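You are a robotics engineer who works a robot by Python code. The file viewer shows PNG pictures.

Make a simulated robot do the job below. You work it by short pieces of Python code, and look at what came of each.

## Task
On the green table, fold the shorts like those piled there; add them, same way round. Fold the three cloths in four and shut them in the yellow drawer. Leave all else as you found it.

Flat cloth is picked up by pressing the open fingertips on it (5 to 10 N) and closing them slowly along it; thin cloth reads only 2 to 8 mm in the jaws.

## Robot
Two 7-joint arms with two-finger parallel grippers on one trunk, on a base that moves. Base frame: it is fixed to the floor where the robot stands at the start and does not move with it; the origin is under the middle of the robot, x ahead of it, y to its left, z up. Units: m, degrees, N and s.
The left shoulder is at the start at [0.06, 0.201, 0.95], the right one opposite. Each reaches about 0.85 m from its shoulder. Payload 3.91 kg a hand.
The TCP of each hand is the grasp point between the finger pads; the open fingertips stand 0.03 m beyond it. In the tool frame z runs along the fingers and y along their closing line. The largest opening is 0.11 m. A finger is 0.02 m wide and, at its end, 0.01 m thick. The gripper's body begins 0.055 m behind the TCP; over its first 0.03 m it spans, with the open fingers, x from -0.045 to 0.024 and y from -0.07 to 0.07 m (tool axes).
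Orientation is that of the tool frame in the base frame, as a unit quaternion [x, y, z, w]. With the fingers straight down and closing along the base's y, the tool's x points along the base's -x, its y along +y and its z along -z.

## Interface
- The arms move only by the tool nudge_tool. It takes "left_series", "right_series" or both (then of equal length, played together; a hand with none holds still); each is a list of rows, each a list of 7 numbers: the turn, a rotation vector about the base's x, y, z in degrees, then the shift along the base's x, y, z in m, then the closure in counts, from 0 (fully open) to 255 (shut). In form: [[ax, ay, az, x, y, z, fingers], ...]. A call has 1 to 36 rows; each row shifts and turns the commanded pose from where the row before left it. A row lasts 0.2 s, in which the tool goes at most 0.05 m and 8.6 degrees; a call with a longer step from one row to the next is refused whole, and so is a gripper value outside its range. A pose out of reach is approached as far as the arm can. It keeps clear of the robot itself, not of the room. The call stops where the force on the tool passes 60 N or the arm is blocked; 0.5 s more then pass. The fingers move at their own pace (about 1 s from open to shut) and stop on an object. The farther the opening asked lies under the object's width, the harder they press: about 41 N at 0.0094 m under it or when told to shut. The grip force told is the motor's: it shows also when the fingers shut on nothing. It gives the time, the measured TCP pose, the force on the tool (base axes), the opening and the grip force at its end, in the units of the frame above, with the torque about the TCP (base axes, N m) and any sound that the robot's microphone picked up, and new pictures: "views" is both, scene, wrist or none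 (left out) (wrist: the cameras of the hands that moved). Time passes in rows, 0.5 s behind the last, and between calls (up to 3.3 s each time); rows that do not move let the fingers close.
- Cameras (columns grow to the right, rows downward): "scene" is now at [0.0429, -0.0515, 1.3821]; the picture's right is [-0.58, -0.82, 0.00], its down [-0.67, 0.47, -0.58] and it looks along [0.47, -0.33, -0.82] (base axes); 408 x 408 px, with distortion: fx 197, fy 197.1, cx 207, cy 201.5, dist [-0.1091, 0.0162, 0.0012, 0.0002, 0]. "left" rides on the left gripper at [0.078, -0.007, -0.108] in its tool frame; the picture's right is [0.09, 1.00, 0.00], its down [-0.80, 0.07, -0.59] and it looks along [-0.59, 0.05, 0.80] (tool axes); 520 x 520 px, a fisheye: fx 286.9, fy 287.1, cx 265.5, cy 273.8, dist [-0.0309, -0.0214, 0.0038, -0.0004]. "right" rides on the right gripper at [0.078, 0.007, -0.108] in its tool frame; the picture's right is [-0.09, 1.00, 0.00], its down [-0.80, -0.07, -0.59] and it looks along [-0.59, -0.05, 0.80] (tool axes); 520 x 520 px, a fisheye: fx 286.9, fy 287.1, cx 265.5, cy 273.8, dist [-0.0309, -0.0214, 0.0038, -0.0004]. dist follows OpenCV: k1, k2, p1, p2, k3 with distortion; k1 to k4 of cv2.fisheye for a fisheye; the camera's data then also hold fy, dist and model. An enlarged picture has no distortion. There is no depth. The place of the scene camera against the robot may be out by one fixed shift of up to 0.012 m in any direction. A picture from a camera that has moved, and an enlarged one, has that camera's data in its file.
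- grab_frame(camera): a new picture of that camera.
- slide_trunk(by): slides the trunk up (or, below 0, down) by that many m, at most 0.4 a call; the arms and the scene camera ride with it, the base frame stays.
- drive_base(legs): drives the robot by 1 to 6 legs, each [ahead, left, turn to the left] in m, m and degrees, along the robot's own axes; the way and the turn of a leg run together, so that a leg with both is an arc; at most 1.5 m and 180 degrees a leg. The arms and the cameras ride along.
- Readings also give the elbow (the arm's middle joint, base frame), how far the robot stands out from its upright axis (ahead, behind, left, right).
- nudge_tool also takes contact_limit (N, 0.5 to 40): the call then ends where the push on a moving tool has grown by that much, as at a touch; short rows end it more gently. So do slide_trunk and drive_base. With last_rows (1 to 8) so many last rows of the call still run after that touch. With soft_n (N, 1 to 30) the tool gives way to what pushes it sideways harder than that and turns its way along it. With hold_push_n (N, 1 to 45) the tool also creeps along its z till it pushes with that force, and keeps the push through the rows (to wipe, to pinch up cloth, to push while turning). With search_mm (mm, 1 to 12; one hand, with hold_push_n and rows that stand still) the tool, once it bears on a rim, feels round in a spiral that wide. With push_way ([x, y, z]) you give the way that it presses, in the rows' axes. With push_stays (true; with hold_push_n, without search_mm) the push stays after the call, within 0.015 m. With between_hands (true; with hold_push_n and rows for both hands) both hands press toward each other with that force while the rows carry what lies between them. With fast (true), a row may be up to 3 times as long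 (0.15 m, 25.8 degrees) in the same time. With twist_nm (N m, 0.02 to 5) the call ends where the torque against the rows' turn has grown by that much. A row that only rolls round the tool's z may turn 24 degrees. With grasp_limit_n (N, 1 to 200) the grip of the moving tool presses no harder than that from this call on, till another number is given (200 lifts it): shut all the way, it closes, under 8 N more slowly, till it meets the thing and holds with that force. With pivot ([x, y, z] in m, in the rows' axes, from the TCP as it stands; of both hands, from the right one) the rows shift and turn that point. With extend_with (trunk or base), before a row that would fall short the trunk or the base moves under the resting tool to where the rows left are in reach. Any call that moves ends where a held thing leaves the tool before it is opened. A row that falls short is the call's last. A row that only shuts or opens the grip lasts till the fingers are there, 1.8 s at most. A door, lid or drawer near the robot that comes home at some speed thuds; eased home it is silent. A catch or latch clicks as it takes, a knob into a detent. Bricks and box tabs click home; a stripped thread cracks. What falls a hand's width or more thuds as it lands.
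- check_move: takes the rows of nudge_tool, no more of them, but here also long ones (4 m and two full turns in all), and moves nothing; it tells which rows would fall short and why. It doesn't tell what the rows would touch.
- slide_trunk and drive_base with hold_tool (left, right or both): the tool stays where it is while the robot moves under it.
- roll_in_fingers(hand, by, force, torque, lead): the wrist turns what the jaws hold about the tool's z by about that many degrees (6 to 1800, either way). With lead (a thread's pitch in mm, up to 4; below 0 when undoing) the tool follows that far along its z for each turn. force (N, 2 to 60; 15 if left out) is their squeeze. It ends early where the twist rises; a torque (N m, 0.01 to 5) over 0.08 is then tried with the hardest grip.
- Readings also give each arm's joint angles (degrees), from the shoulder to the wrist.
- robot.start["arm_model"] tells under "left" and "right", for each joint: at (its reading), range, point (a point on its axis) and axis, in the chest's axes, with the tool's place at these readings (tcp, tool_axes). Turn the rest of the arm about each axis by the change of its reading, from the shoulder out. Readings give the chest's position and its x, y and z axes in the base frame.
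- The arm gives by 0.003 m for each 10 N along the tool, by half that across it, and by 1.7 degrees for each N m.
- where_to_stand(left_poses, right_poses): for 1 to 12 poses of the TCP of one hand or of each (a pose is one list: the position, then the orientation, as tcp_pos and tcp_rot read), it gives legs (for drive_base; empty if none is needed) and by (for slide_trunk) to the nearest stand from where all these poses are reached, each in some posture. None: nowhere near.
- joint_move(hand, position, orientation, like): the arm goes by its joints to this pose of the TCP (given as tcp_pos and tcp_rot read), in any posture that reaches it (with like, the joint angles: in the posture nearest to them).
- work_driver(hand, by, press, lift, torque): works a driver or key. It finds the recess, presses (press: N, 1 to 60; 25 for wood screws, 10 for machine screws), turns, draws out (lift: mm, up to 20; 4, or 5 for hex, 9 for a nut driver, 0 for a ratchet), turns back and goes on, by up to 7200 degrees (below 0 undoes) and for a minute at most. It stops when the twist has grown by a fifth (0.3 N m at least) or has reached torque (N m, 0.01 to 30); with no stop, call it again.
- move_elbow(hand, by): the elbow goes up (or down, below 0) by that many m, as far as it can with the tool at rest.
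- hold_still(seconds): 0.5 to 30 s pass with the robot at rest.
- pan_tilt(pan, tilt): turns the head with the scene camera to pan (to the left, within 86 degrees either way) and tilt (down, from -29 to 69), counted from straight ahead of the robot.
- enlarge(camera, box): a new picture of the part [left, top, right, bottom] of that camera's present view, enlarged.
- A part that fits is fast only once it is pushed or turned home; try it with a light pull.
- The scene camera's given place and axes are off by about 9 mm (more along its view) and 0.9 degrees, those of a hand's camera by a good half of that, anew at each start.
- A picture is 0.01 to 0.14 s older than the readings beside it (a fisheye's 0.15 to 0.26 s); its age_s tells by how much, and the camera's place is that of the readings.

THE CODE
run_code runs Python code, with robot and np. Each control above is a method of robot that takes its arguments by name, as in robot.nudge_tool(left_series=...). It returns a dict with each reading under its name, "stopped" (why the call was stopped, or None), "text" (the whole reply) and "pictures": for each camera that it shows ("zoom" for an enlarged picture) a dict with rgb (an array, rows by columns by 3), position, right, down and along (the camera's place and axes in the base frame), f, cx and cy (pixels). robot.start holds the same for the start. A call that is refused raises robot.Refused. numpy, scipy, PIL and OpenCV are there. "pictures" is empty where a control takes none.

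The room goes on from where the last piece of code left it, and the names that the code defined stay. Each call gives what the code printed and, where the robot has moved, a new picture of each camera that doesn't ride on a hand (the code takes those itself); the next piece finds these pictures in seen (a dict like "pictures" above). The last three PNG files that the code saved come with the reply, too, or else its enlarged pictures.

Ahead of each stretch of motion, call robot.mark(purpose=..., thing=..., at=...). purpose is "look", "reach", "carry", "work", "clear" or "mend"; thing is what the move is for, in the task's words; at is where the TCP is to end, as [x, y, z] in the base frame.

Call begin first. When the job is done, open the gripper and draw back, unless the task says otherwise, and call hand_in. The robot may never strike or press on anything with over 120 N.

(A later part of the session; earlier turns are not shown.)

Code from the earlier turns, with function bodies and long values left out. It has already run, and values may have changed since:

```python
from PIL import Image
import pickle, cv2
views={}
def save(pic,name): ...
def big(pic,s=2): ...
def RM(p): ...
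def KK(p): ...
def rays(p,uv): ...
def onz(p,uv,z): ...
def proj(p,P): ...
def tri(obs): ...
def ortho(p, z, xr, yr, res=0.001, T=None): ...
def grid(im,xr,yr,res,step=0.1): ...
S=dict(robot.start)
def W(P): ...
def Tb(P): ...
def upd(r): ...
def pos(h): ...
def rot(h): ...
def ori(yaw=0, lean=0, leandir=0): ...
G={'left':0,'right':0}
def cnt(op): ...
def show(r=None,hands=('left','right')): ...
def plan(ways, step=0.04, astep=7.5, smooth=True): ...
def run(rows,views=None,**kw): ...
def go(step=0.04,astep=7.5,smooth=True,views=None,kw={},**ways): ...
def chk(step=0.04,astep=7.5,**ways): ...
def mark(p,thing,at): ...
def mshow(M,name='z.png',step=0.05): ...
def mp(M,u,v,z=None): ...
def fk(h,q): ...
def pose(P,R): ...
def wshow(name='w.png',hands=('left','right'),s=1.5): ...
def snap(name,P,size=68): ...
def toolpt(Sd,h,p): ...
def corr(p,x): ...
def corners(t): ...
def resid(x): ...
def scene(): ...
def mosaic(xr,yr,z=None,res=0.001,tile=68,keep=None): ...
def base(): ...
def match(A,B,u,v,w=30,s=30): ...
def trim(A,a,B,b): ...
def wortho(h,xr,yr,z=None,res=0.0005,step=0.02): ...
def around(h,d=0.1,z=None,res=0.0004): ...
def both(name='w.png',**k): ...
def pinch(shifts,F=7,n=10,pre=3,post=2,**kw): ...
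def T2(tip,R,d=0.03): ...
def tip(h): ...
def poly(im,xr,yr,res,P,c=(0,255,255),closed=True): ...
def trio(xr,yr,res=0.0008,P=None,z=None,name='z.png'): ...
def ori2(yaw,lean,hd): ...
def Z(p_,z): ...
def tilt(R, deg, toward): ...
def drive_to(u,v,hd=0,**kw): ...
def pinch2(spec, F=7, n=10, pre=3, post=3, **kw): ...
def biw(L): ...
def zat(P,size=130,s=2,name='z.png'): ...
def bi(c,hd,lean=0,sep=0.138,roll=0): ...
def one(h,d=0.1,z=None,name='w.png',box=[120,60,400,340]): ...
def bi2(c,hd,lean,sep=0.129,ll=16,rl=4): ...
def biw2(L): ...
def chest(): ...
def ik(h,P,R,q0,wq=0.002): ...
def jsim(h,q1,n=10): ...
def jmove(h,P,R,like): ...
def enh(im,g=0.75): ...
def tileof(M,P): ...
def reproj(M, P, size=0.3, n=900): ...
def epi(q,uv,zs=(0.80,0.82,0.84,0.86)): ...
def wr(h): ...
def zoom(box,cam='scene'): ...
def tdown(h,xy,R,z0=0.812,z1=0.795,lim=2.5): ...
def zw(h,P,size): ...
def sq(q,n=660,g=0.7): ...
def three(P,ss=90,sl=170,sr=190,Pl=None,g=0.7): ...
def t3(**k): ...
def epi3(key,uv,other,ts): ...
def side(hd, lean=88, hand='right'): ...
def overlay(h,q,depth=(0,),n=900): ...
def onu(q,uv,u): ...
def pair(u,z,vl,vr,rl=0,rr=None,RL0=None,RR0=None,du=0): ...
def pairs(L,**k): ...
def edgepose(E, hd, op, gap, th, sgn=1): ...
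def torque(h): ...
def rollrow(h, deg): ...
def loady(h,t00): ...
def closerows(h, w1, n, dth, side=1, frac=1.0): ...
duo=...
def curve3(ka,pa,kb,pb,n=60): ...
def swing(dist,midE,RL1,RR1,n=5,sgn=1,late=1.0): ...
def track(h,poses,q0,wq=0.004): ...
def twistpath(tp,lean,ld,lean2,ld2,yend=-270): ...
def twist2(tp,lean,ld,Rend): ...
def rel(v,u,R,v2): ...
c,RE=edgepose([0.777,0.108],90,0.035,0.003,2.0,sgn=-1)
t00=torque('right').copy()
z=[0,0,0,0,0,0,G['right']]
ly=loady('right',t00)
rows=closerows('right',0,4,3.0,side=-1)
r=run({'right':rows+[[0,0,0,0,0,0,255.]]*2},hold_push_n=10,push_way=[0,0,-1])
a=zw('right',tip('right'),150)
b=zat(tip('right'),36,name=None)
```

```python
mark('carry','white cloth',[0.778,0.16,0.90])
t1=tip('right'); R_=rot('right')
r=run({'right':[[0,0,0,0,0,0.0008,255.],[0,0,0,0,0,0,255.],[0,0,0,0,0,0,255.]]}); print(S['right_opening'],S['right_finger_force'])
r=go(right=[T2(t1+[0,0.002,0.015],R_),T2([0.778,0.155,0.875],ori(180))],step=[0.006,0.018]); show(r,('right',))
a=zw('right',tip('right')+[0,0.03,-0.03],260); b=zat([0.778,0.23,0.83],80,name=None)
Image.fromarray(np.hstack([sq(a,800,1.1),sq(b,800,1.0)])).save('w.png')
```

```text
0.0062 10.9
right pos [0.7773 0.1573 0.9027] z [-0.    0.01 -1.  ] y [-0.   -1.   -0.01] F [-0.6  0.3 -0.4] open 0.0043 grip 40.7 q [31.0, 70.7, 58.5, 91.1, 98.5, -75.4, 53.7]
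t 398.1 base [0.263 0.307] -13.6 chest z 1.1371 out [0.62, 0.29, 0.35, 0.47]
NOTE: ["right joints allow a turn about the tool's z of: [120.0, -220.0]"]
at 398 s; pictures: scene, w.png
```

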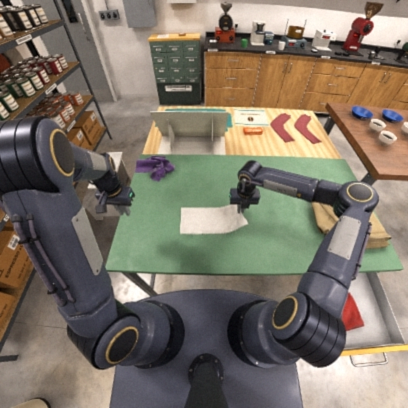

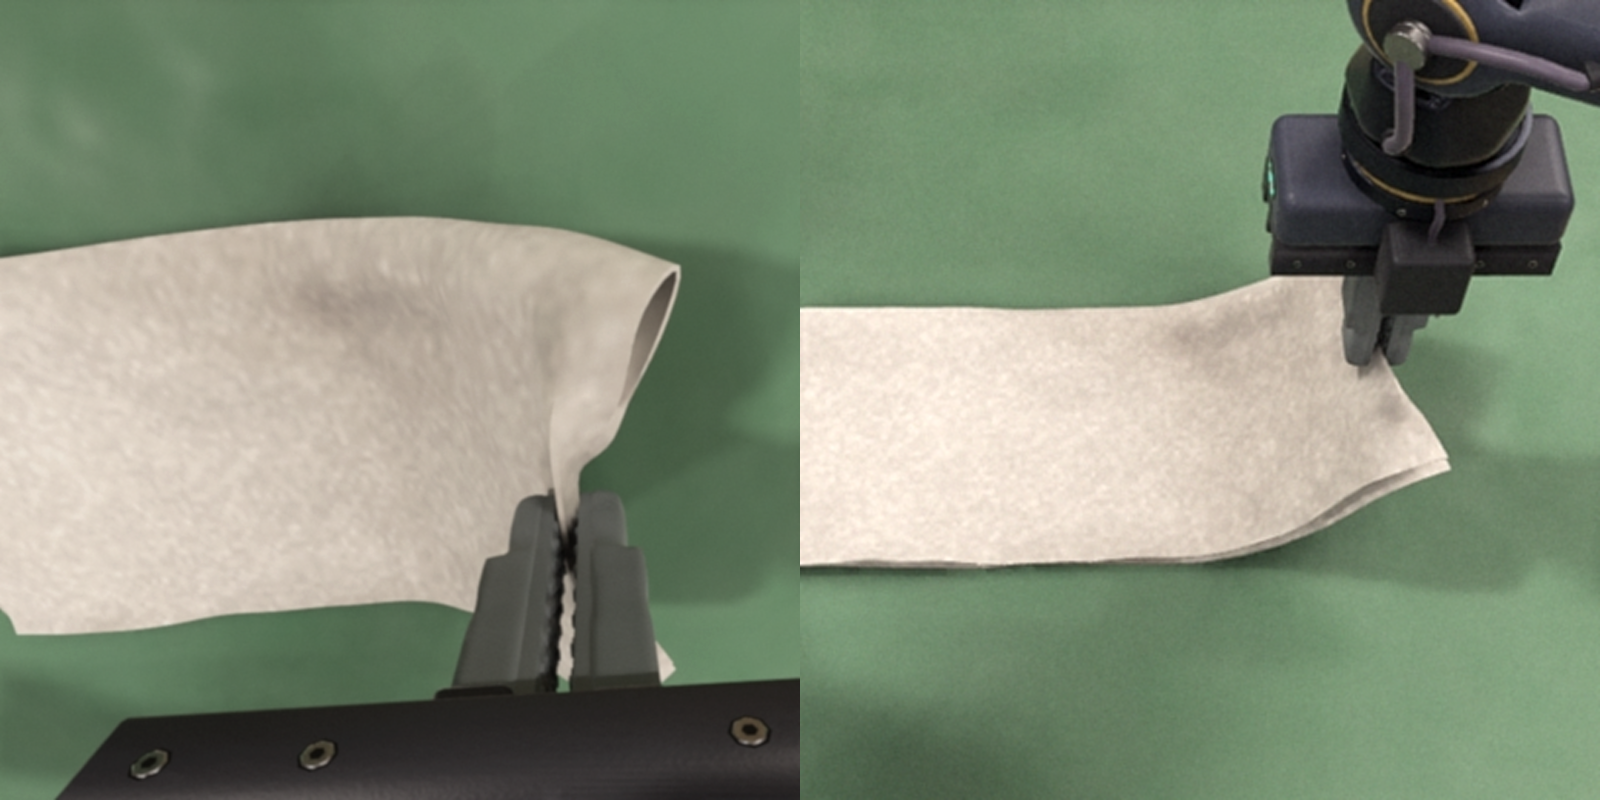

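```python
off=np.array([0.263-0.065,0.307+0.029,0])
carry=[T2([0.775,0.215,0.98],ori(180)),T2([0.76,0.26,1.09],ori(195)),T2([0.73,0.19,1.11],ori(245)),T2([0.67,0.08,1.11],ori(305)),T2([0.60,0.0,1.11],ori(365))]
lay=[T2(np.array(p)+off,ori(5)) for p in [(0.395,-0.35,0.99),(0.39,-0.30,0.93),(0.38,-0.17,0.82),(0.385,-0.25,0.79),(0.392,-0.32,0.71)]]
print(chk(0.05,8,right=carry)); 
rows=plan(dict(right=carry+lay),0.08,12); print(len(rows['right']),robot.check_move(right_series=rows['right'])['text'][:400])
```

```text
every row is in reach
25 every row is in reach
at 398 s; pictures: scene
```

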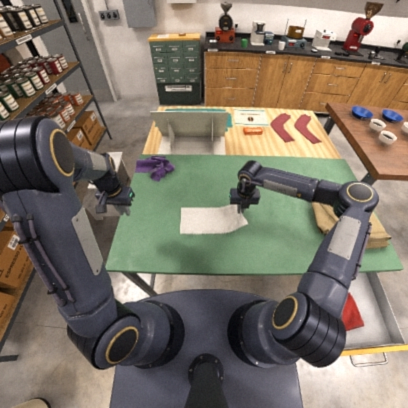

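```python
mark('carry','white cloth',[0.40,-0.336,1.14])
r=go(right=carry,step=0.028,astep=7.5); show(r,('right',))
a=zat(tip('right')-[0,0,0.14],110,name=None)
if S['right_opening']>0.003 and not r['stopped']:
    r=drive_to(0.068,-0.025); show(r)
b=zat([0.39,-0.31,0.85],130,name=None); c=wr('right')
Image.fromarray(np.hstack([sq(a,660,0.9),sq(b,660,0.9),sq(c,660,0.9)])).save('w.png')
```

```text
right pos [ 6.0030e-01 -1.0000e-03  1.1385e+00] z [-0.  0. -1.] y [-0.09  1.    0.  ] F [-1.  -0.  -0.2] open 0.0038 grip 40.6 q [79.7, 45.4, 112.4, 112.9, 123.8, -101.9, -144.6]
t 405.3 base [0.263 0.307] -13.6 chest z 1.1377 out [0.49, 0.29, 0.35, 0.58]
NOTE: ["right joints allow a turn about the tool's z of: [350.0, -30.0]"]
left pos [0.5083 0.2641 1.0091] z [-0.    0.01 -1.  ] y [0.09 1.   0.01] F [0. 0. 0.] open 0.0138 grip 0.1 q [-26.3, 32.7, -47.1, 105.5, 5.2, 45.5, -23.3]
right pos [ 0.4101 -0.3377  1.139 ] z [-0.  0. -1.] y [-0.09  1.    0.  ] F [-1.   0.1 -0.2] open 0.0038 grip 40.9 q [79.7, 45.4, 112.5, 112.8, 123.8, -102.0, -144.6]
t 408.3 base [ 0.073 -0.032] -13.3 chest z 1.1379 out [0.49, 0.29, 0.35, 0.58]
at 409 s; pictures: scene, w.png
```

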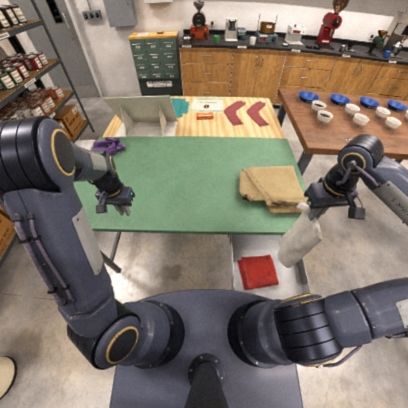

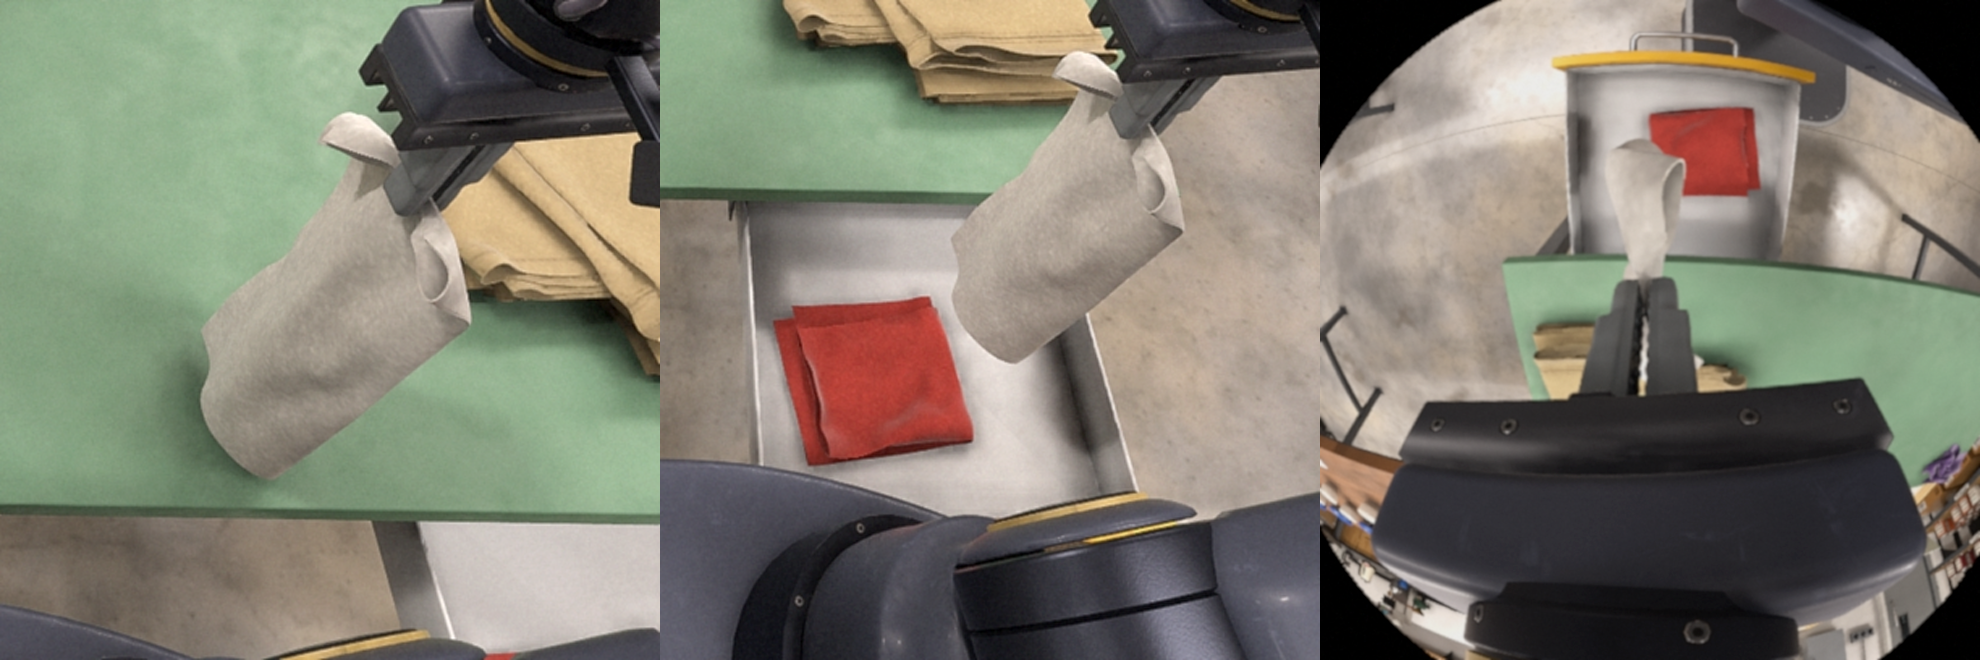

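```python
R6=ori(6)
ways=[T2(p,R6) for p in [(0.397,-0.36,1.0),(0.395,-0.343,0.970),(0.390,-0.295,0.93),(0.383,-0.225,0.875),(0.376,-0.162,0.825)]]
t=chk(0.02,5,right=ways); print(t)
if t.startswith('every'):
    mark('carry','white cloth',list(ways[-1][0]))
    r=go(right=ways,step=[0.035,0.016,0.018,0.018,0.018]); show(r,('right',))
    duo('right',(0.26,0.52),(-0.44,-0.10),0.695,res=0.0004)
```

```text
every row is in reach
right pos [ 0.3754 -0.1612  0.8549] z [-0.   -0.01 -1.  ] y [-0.1   0.99 -0.01] F [-0.7 -0.1  0.1] open 0.0038 grip 40.8 q [45.1, 82.4, 60.1, 132.5, 74.3, -83.5, -96.5]
t 415.5 base [ 0.073 -0.032] -13.3 chest z 1.1374 out [0.49, 0.29, 0.35, 0.51]
NOTE: ["right joints allow a turn about the tool's z of: [280.0, -80.0]"]
at 416 s; pictures: scene, z.png
```

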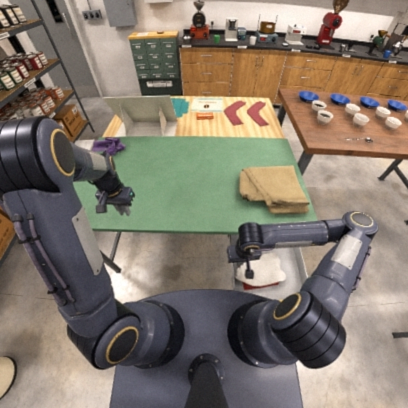

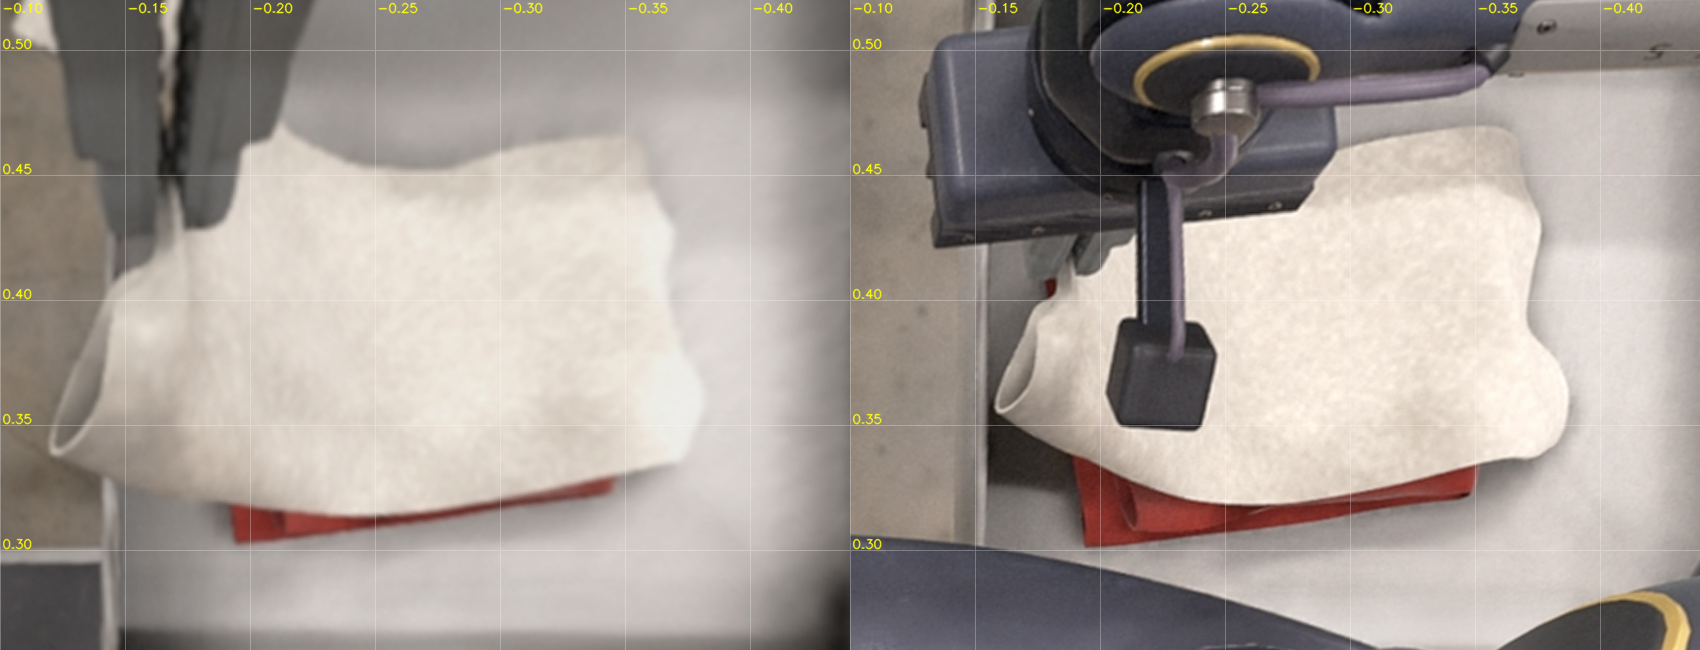

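```python
a=zat([0.395,-0.34,0.695],45,name=None); b=zw('right',[0.395,-0.33,0.695],170); c=zw('left',[0.39,-0.30,0.71],120)
Image.fromarray(np.hstack([sq(a,660,1.6),sq(b,660,1.8),sq(c,660,1.0)])).save('w.png')
```

```text
at 416 s; pictures: w.png
```

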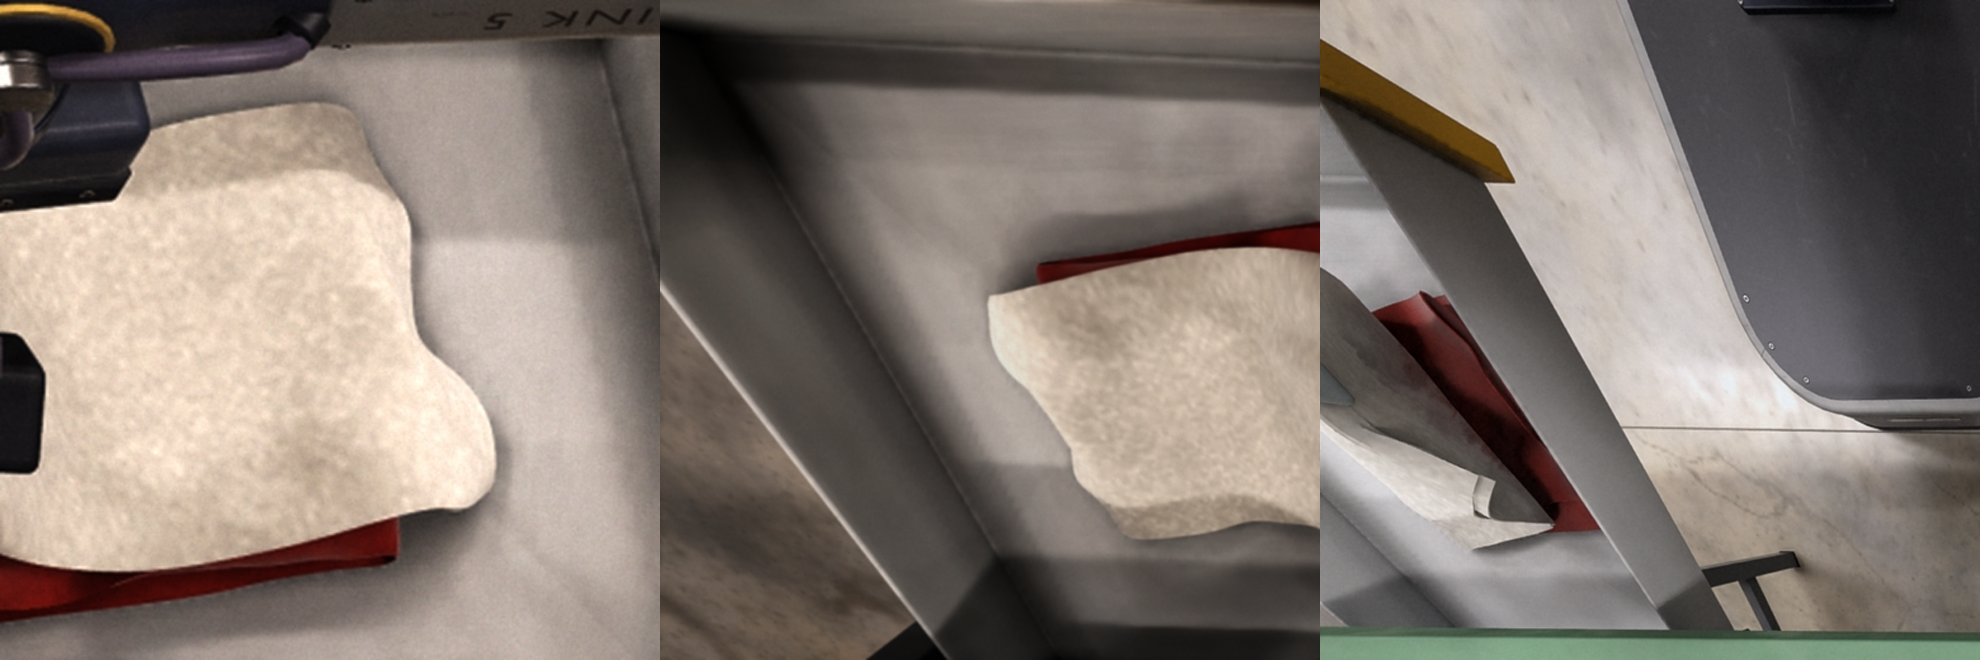

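```python
ways=[T2([0.372,-0.135,0.858],R6)]
mark('work','white cloth',list(ways[-1][0]))
r=go(right=ways,step=0.010); show(r,('right',))
duo('right',(0.26,0.52),(-0.44,-0.10),0.695,res=0.0004,g=1.4)
```

```text
right pos [ 0.3722 -0.1348  0.8884] z [-0.  0. -1.] y [-0.1   0.99  0.  ] F [-0.6  0.1  0. ] open 0.0038 grip 40.8 q [39.1, 81.8, 65.9, 133.0, 80.7, -86.8, -91.6]
t 417.2 base [ 0.073 -0.032] -13.3 chest z 1.1382 out [0.49, 0.29, 0.35, 0.48]
NOTE: ["right joints allow a turn about the tool's z of: [270.0, -80.0]"]
at 418 s; pictures: scene, z.png
```

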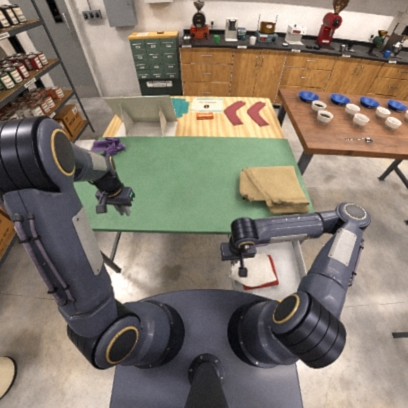

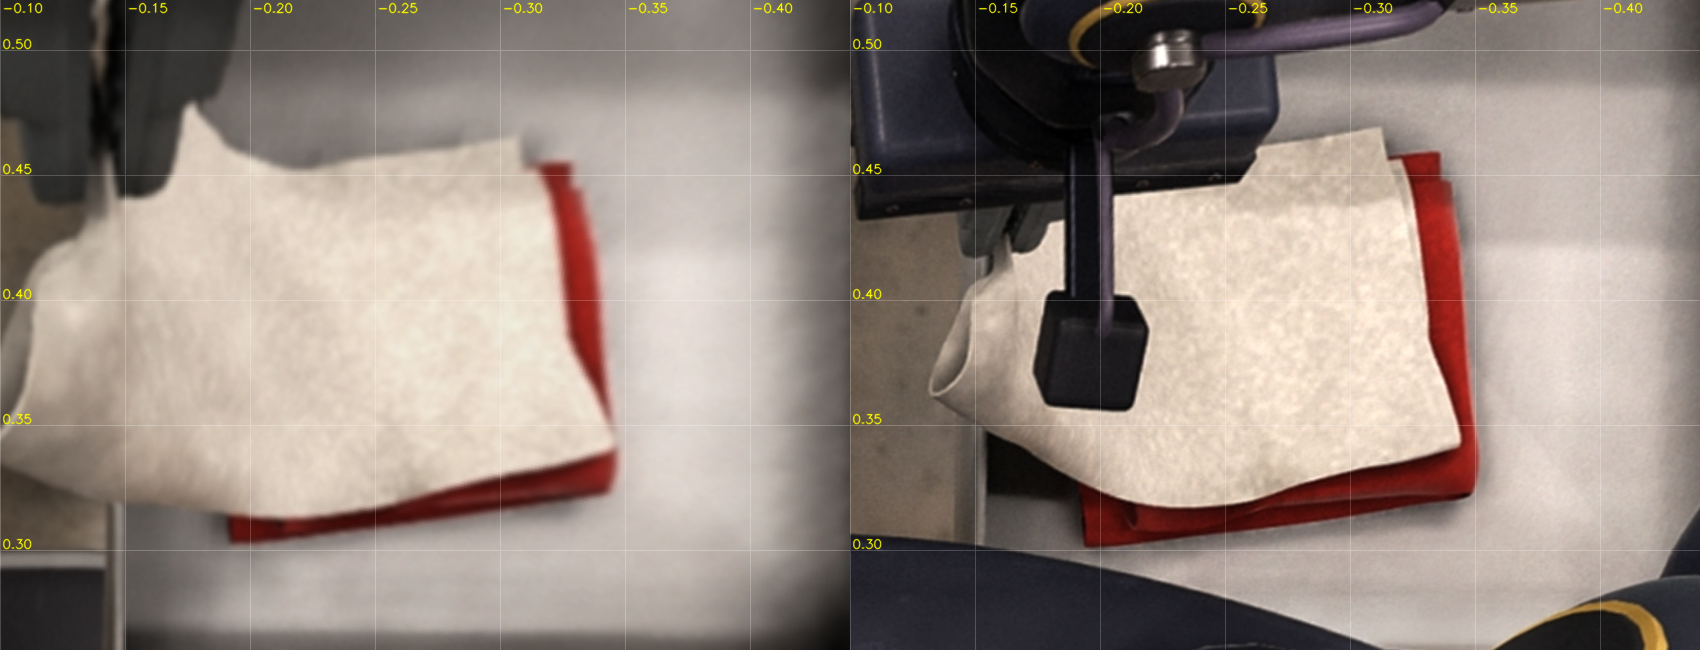

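```python
R11=ori(11)
ways=[T2([0.368,-0.14,0.828],ori(8)),T2([0.373,-0.18,0.818],R11),T2([0.384,-0.235,0.795],R11),T2([0.393,-0.276,0.748],R11),T2([0.397,-0.293,0.718],R11)]
t=chk(0.02,5,right=ways); print(t)
if t.startswith('every'):
    mark('work','white cloth',list(ways[-1][0]))
    r=go(right=ways,step=0.016); show(r,('right',))
    duo('right',(0.26,0.52),(-0.44,-0.10),0.697,res=0.0004,g=1.4)
```

```text
every row is in reach
right pos [ 0.3967 -0.2937  0.7474] z [ 0.01  0.   -1.  ] y [-0.2   0.98  0.  ] F [-0.8  0.5 -0.2] open 0.0038 grip 41.0 q [68.0, 80.3, 46.7, 120.0, 61.8, -64.7, -130.0]
t 421.1 base [ 0.073 -0.032] -13.3 chest z 1.1376 out [0.49, 0.29, 0.35, 0.58]
NOTE: ["right joints allow a turn about the tool's z of: [330.0, -250.0]"]
at 421 s; pictures: scene, z.png
```

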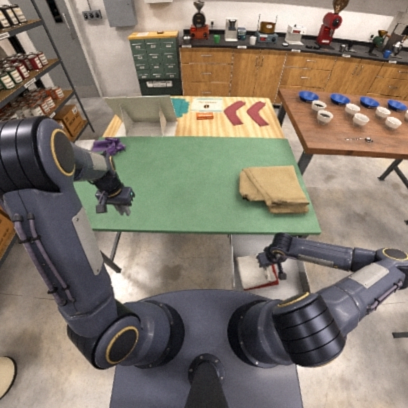

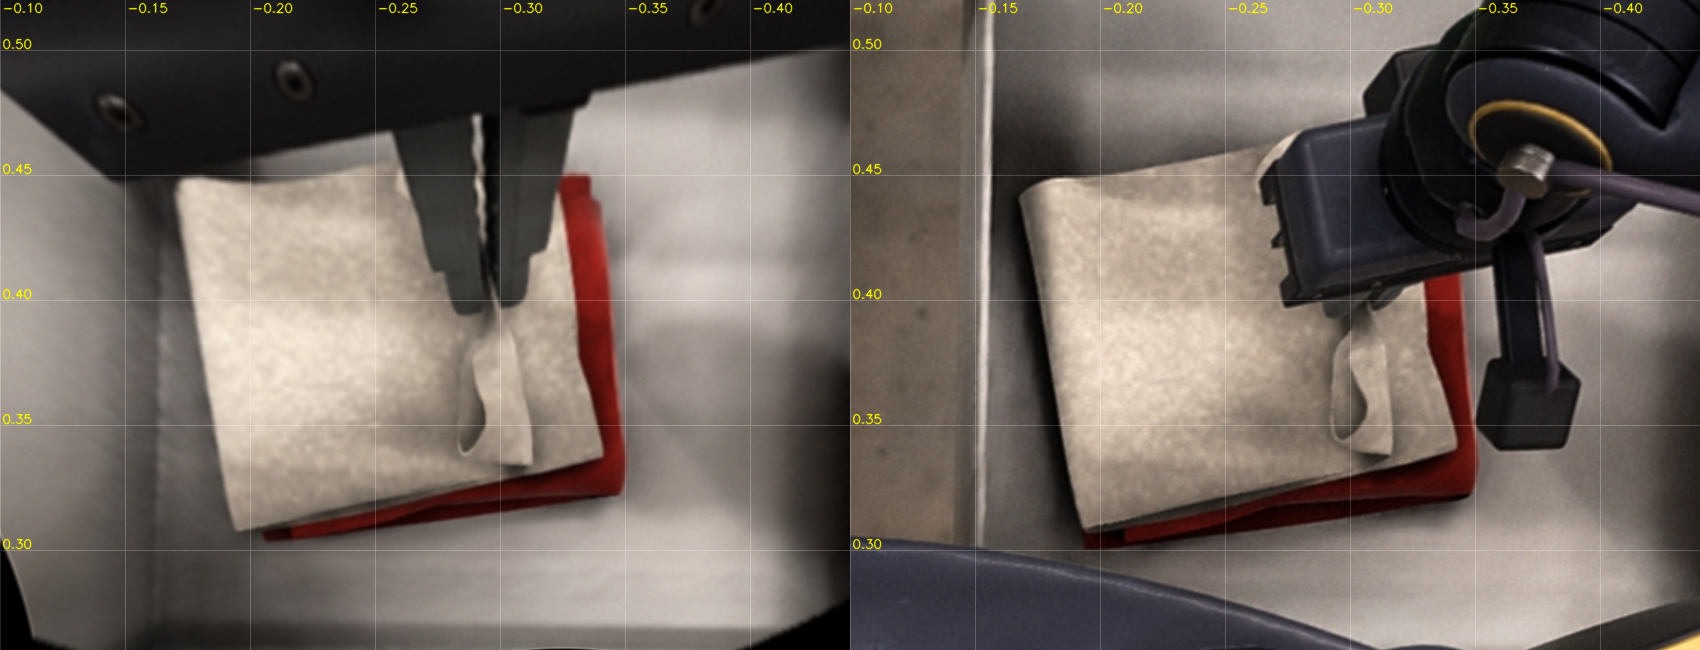

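```python
mark('clear','white cloth',list(T2([0.404,-0.33,0.699],R11)[0]))
r=go(right=[T2([0.3975,-0.297,0.698],R11)],step=0.005,smooth=False,kw=dict(contact_limit=2.5)); t1=tip('right'); print(t1,r['stopped'])
z=t1[2]+(0.003 if r['stopped'] else 0)
r=go(right=[T2([t1[0],t1[1],z],R11)+(cnt(0.018),),T2([t1[0],t1[1],z],R11),T2([t1[0],t1[1]-0.001,z],R11),T2([0.4035,-0.328,z],R11)],step=0.008,smooth=False); show(r,('right',))
duo('right',(0.26,0.52),(-0.44,-0.10),0.697,res=0.0004,g=1.4)
```

```text
[ 0.39808988 -0.2962974   0.6979003 ] None
right pos [ 0.4039 -0.3283  0.7289] z [-0. -0. -1.] y [-0.19  0.98 -0.  ] F [-0.7 -0.1 -0.1] open 0.0178 grip 0.2 q [71.0, 79.9, 45.8, 114.7, 63.2, -61.3, -137.0]
t 424.0 base [ 0.073 -0.032] -13.3 chest z 1.1378 out [0.49, 0.29, 0.35, 0.59]
NOTE: ["right joints allow a turn about the tool's z of: [330.0, -250.0]"]
at 424 s; pictures: scene, z.png
```

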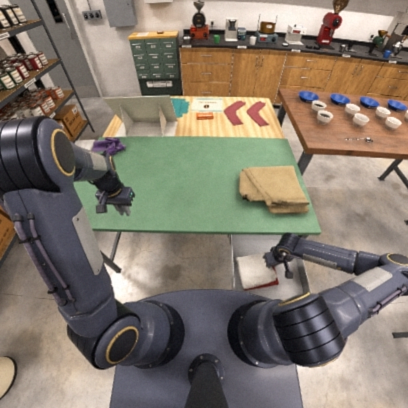

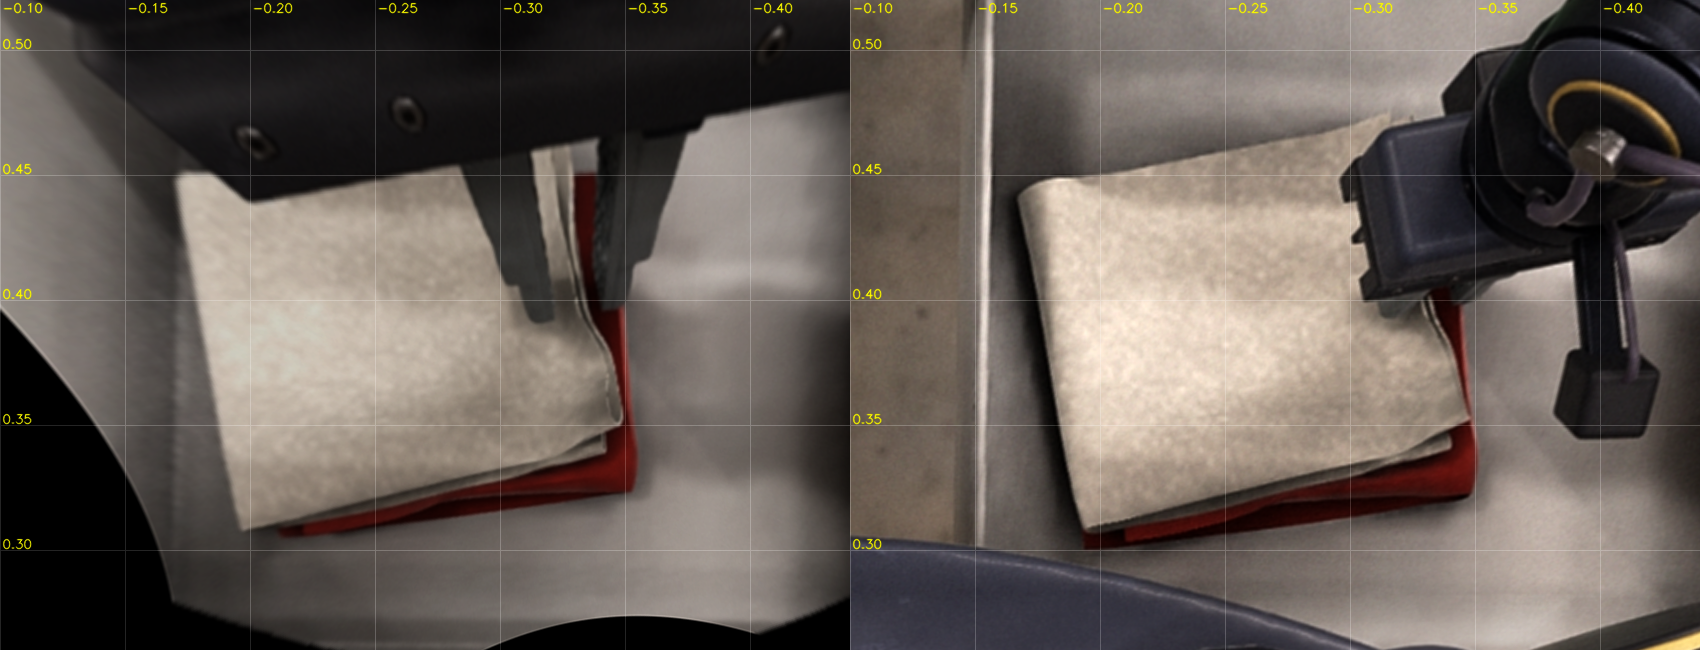

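```python
mark('clear','white cloth',[0.42,-0.27,0.90])
r=go(right=[T2([0.407,-0.345,0.702],R11),T2([0.41,-0.335,0.76],R11),T2([0.42,-0.27,0.87],R11)+(cnt(0.028),)],step=[0.009,0.03,0.045]); show(r,('right',))
PR_,RR_=np.array([0.48,-0.10,1.0]),ori(10)
q1,e,pts=ik('right',PR_,RR_,np.array([-20,38,-10,110,-10,42,5.]),0.01); print(q1,e,pts[3]); jsim('right',q1)
a=zat([0.385,-0.27,0.70],70,name=None); Image.fromarray(sq(a,800,1.3)).save('w.png')
```

```text
right pos [ 0.42   -0.2693  0.8995] z [-0.  0. -1.] y [-0.19  0.98  0.  ] F [-0.8  0.2 -0.2] open 0.0278 grip 0.0 q [61.3, 62.0, 66.7, 127.3, 89.9, -73.0, -129.5]
t 426.0 base [ 0.073 -0.032] -13.3 chest z 1.1369 out [0.49, 0.29, 0.35, 0.58]
NOTE: ["right joints allow a turn about the tool's z of: [300.0, -40.0]"]
[-35.  37. -15. 109. -14.  44.  23.] 0.003 [ 0.29934367 -0.21614734  1.43123584]
0.0 tcp [ 0.419 -0.268  0.9  ] wrist [ 0.42 -0.27  1.11] elbow [ 0.28 -0.53  1.2 ]
0.1 tcp [ 0.47  -0.237  0.895] wrist [ 0.43 -0.24  1.1 ] elbow [ 0.31 -0.5   1.22]
0.2 tcp [ 0.513 -0.199  0.9  ] wrist [ 0.44 -0.22  1.09] elbow [ 0.34 -0.47  1.25]
0.3 tcp [ 0.541 -0.154  0.911] wrist [ 0.44 -0.2   1.09] elbow [ 0.37 -0.44  1.27]
0.4 tcp [ 0.552 -0.108  0.924] wrist [ 0.45 -0.18  1.09] elbow [ 0.38 -0.4   1.3 ]
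0.5 tcp [ 0.547 -0.067  0.935] wrist [ 0.46 -0.16  1.09] elbow [ 0.38 -0.36  1.32]
0.6 tcp [ 0.53  -0.039  0.944] wrist [ 0.47 -0.15  1.1 ] elbow [ 0.38 -0.32  1.35]
0.7 tcp [ 0.509 -0.029  0.95 ] wrist [ 0.47 -0.14  1.12] elbow [ 0.37 -0.29  1.37]
0.8 tcp [ 0.49  -0.037  0.958] wrist [ 0.48 -0.12  1.14] elbow [ 0.35 -0.26  1.39]
0.9 tcp [ 0.48  -0.061  0.972] wrist [ 0.48 -0.11  1.17] elbow [ 0.33 -0.23  1.41]
1.0 tcp [ 0.479 -0.097  1.   ] wrist [ 0.48 -0.1   1.2 ] elbow [ 0.3  -0.21  1.43]
at 426 s; pictures: scene, w.png
```

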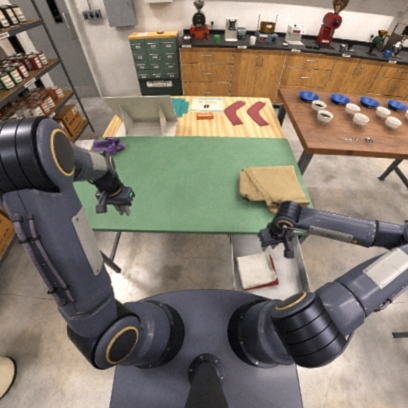

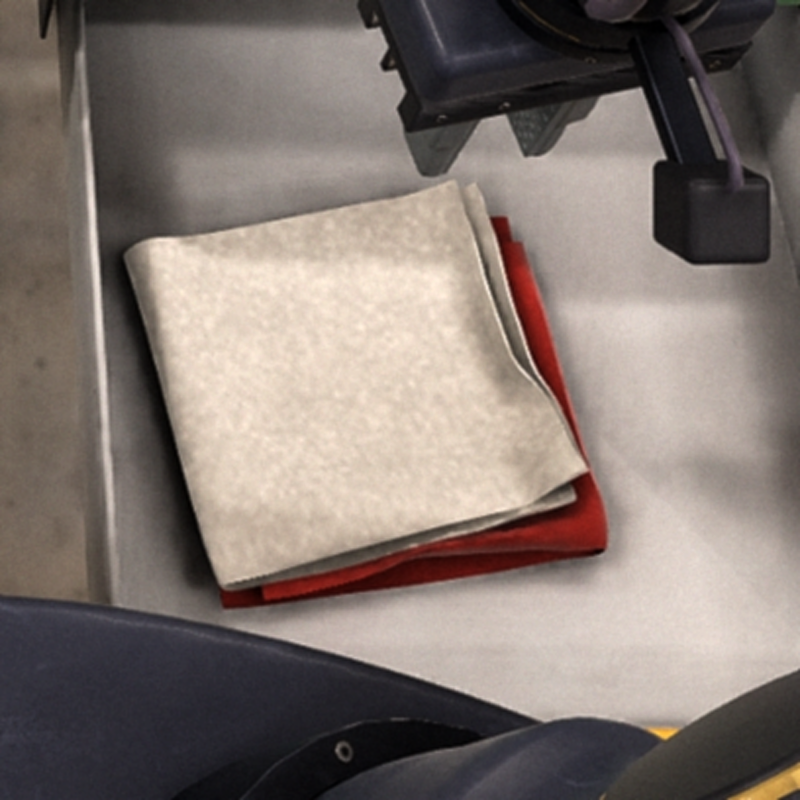

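```python
mark('reach','purple cloth',[0.90,0.23,1.0])
r=jmove('right',PR_,RR_,q1); show(r,('right',))
if not r['stopped']:
    r=drive_to(0.48,0.30); show(r)
    V=three([1.11,0.60,0.815],ss=62,sl=190,sr=150,g=0.7)
    M=mosaic((0.95,1.27),(0.44,0.80),0.803,0.0004,keep='last'); Image.fromarray(enh(grid(M['im'],(0.95,1.27),(0.44,0.80),0.0004,0.05),0.7)).save('w.png')
```

```text
right pos [ 0.4805 -0.0993  0.9998] z [-0.  0. -1.] y [-0.17  0.98  0.  ] F [-1.   0.6  0.1] open 0.0278 grip 0.1 q [-34.5, 36.6, -15.0, 109.5, -14.0, 43.3, 22.9]
t 429.5 base [ 0.073 -0.032] -13.3 chest z 1.1379 out [0.49, 0.29, 0.35, 0.3]
left pos [0.9061 0.5931 1.0092] z [-0.  0. -1.] y [0.09 1.   0.  ] F [-0.3  0.2 -0.3] open 0.0138 grip 0.0 q [-26.3, 32.6, -47.1, 105.7, 5.1, 45.4, -23.2]
right pos [0.8772 0.2288 0.9999] z [-0.  0. -1.] y [-0.17  0.98  0.  ] F [-0.5  0.2  0.2] open 0.0278 grip 0.1 q [-34.6, 36.5, -15.0, 109.6, -14.0, 43.2, 22.9]
t 432.6 base [0.47 0.3 ] -13.5 chest z 1.138 out [0.49, 0.29, 0.35, 0.3]
at 433 s; pictures: scene, z.png, w.png
```

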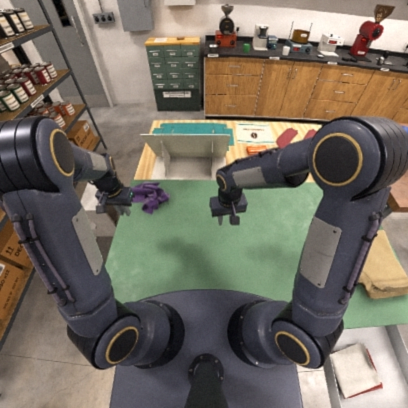

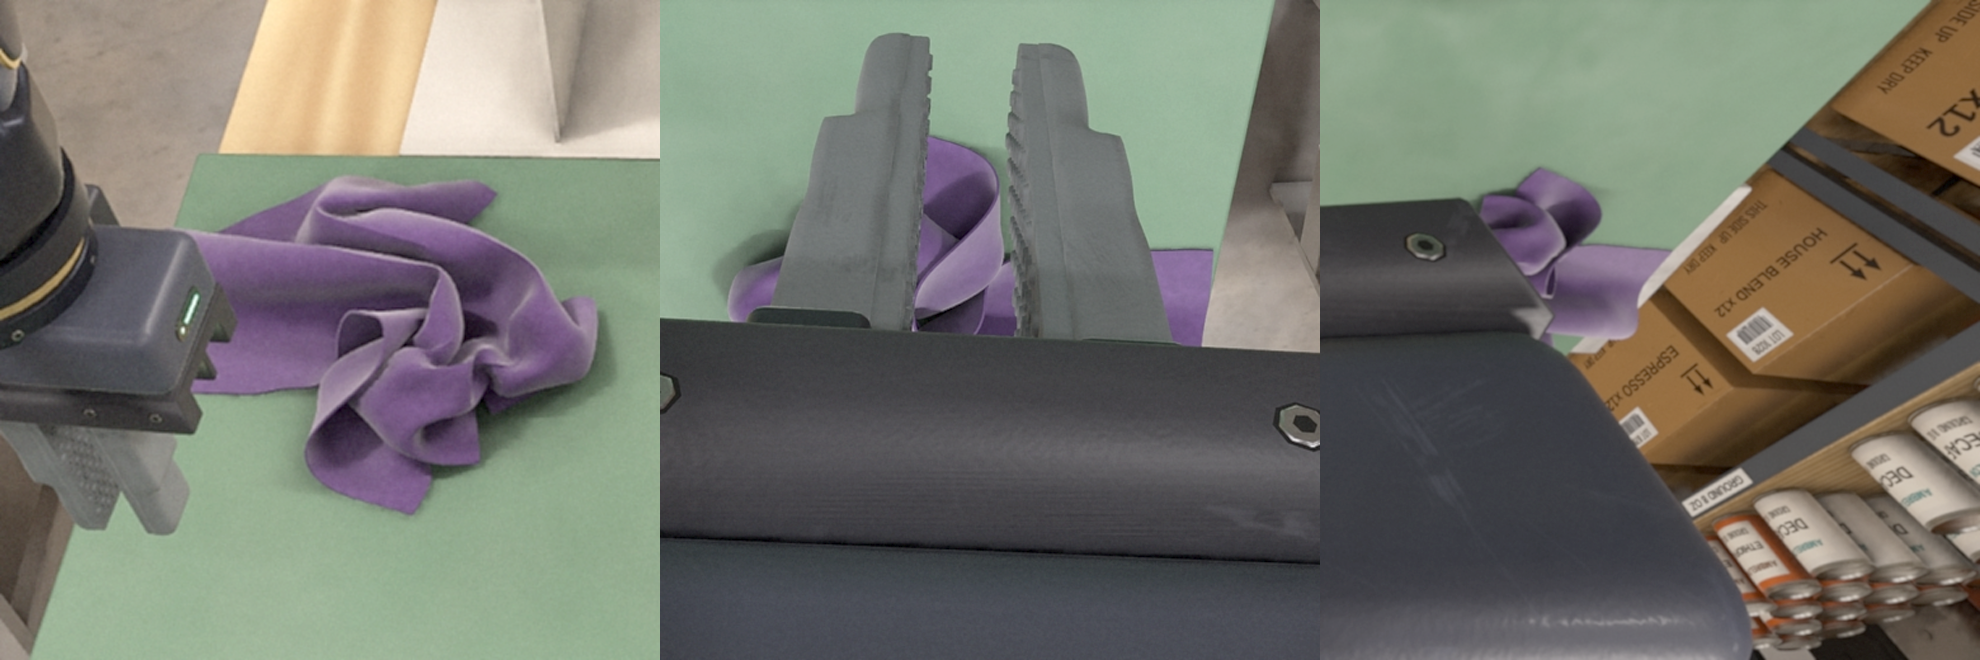

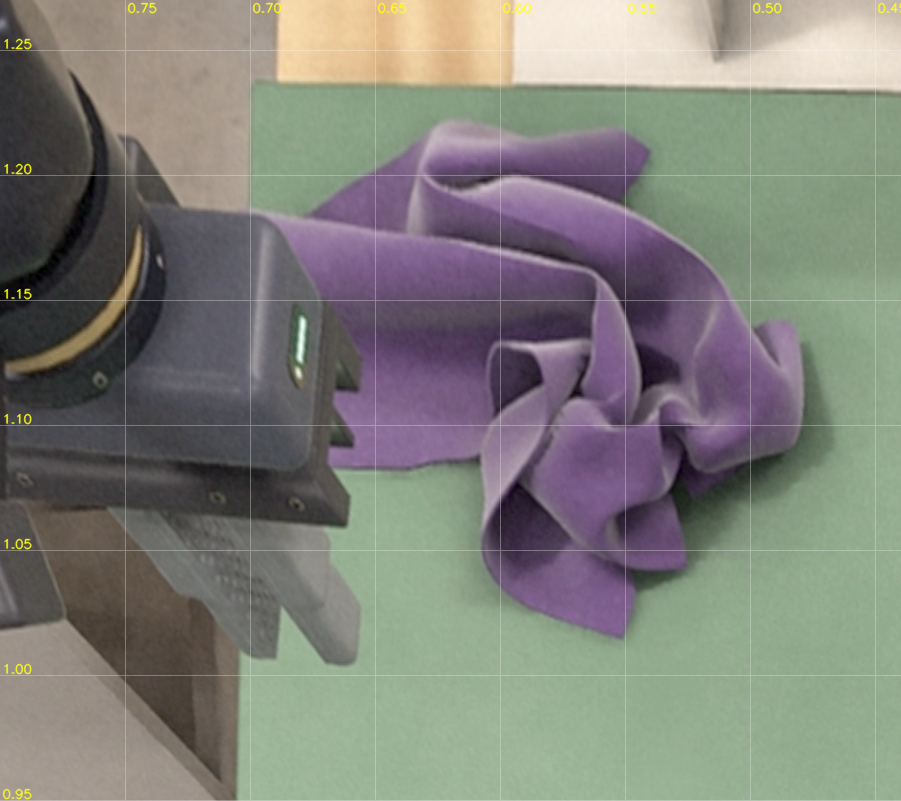

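```python
V=three([1.045,0.555,0.812],ss=26,sl=70,sr=45,g=0.6)
q=views['purple0']; print(type(q), q.keys() if isinstance(q,dict) else len(q))
a=zw('right',[1.10,0.69,0.80],45); b=zw('left',[1.09,0.70,0.80],60); 
ims=[sq(a,660,0.7),sq(b,660,0.7)]
if isinstance(q,dict) and 'rgb' in q: ims.append(sq(q,660,0.7))
elif isinstance(q,dict) and 'im' in q: ims.append(cv2.resize(enh(q['im'],0.7),(660,660)))
Image.fromarray(np.hstack(ims)).save('w.png')
```

```text
<class 'dict'> dict_keys(['position', 'right', 'down', 'along', 'f', 'cx', 'cy', 'age_s', 'rgb'])
at 433 s; pictures: z.png, w.png
```

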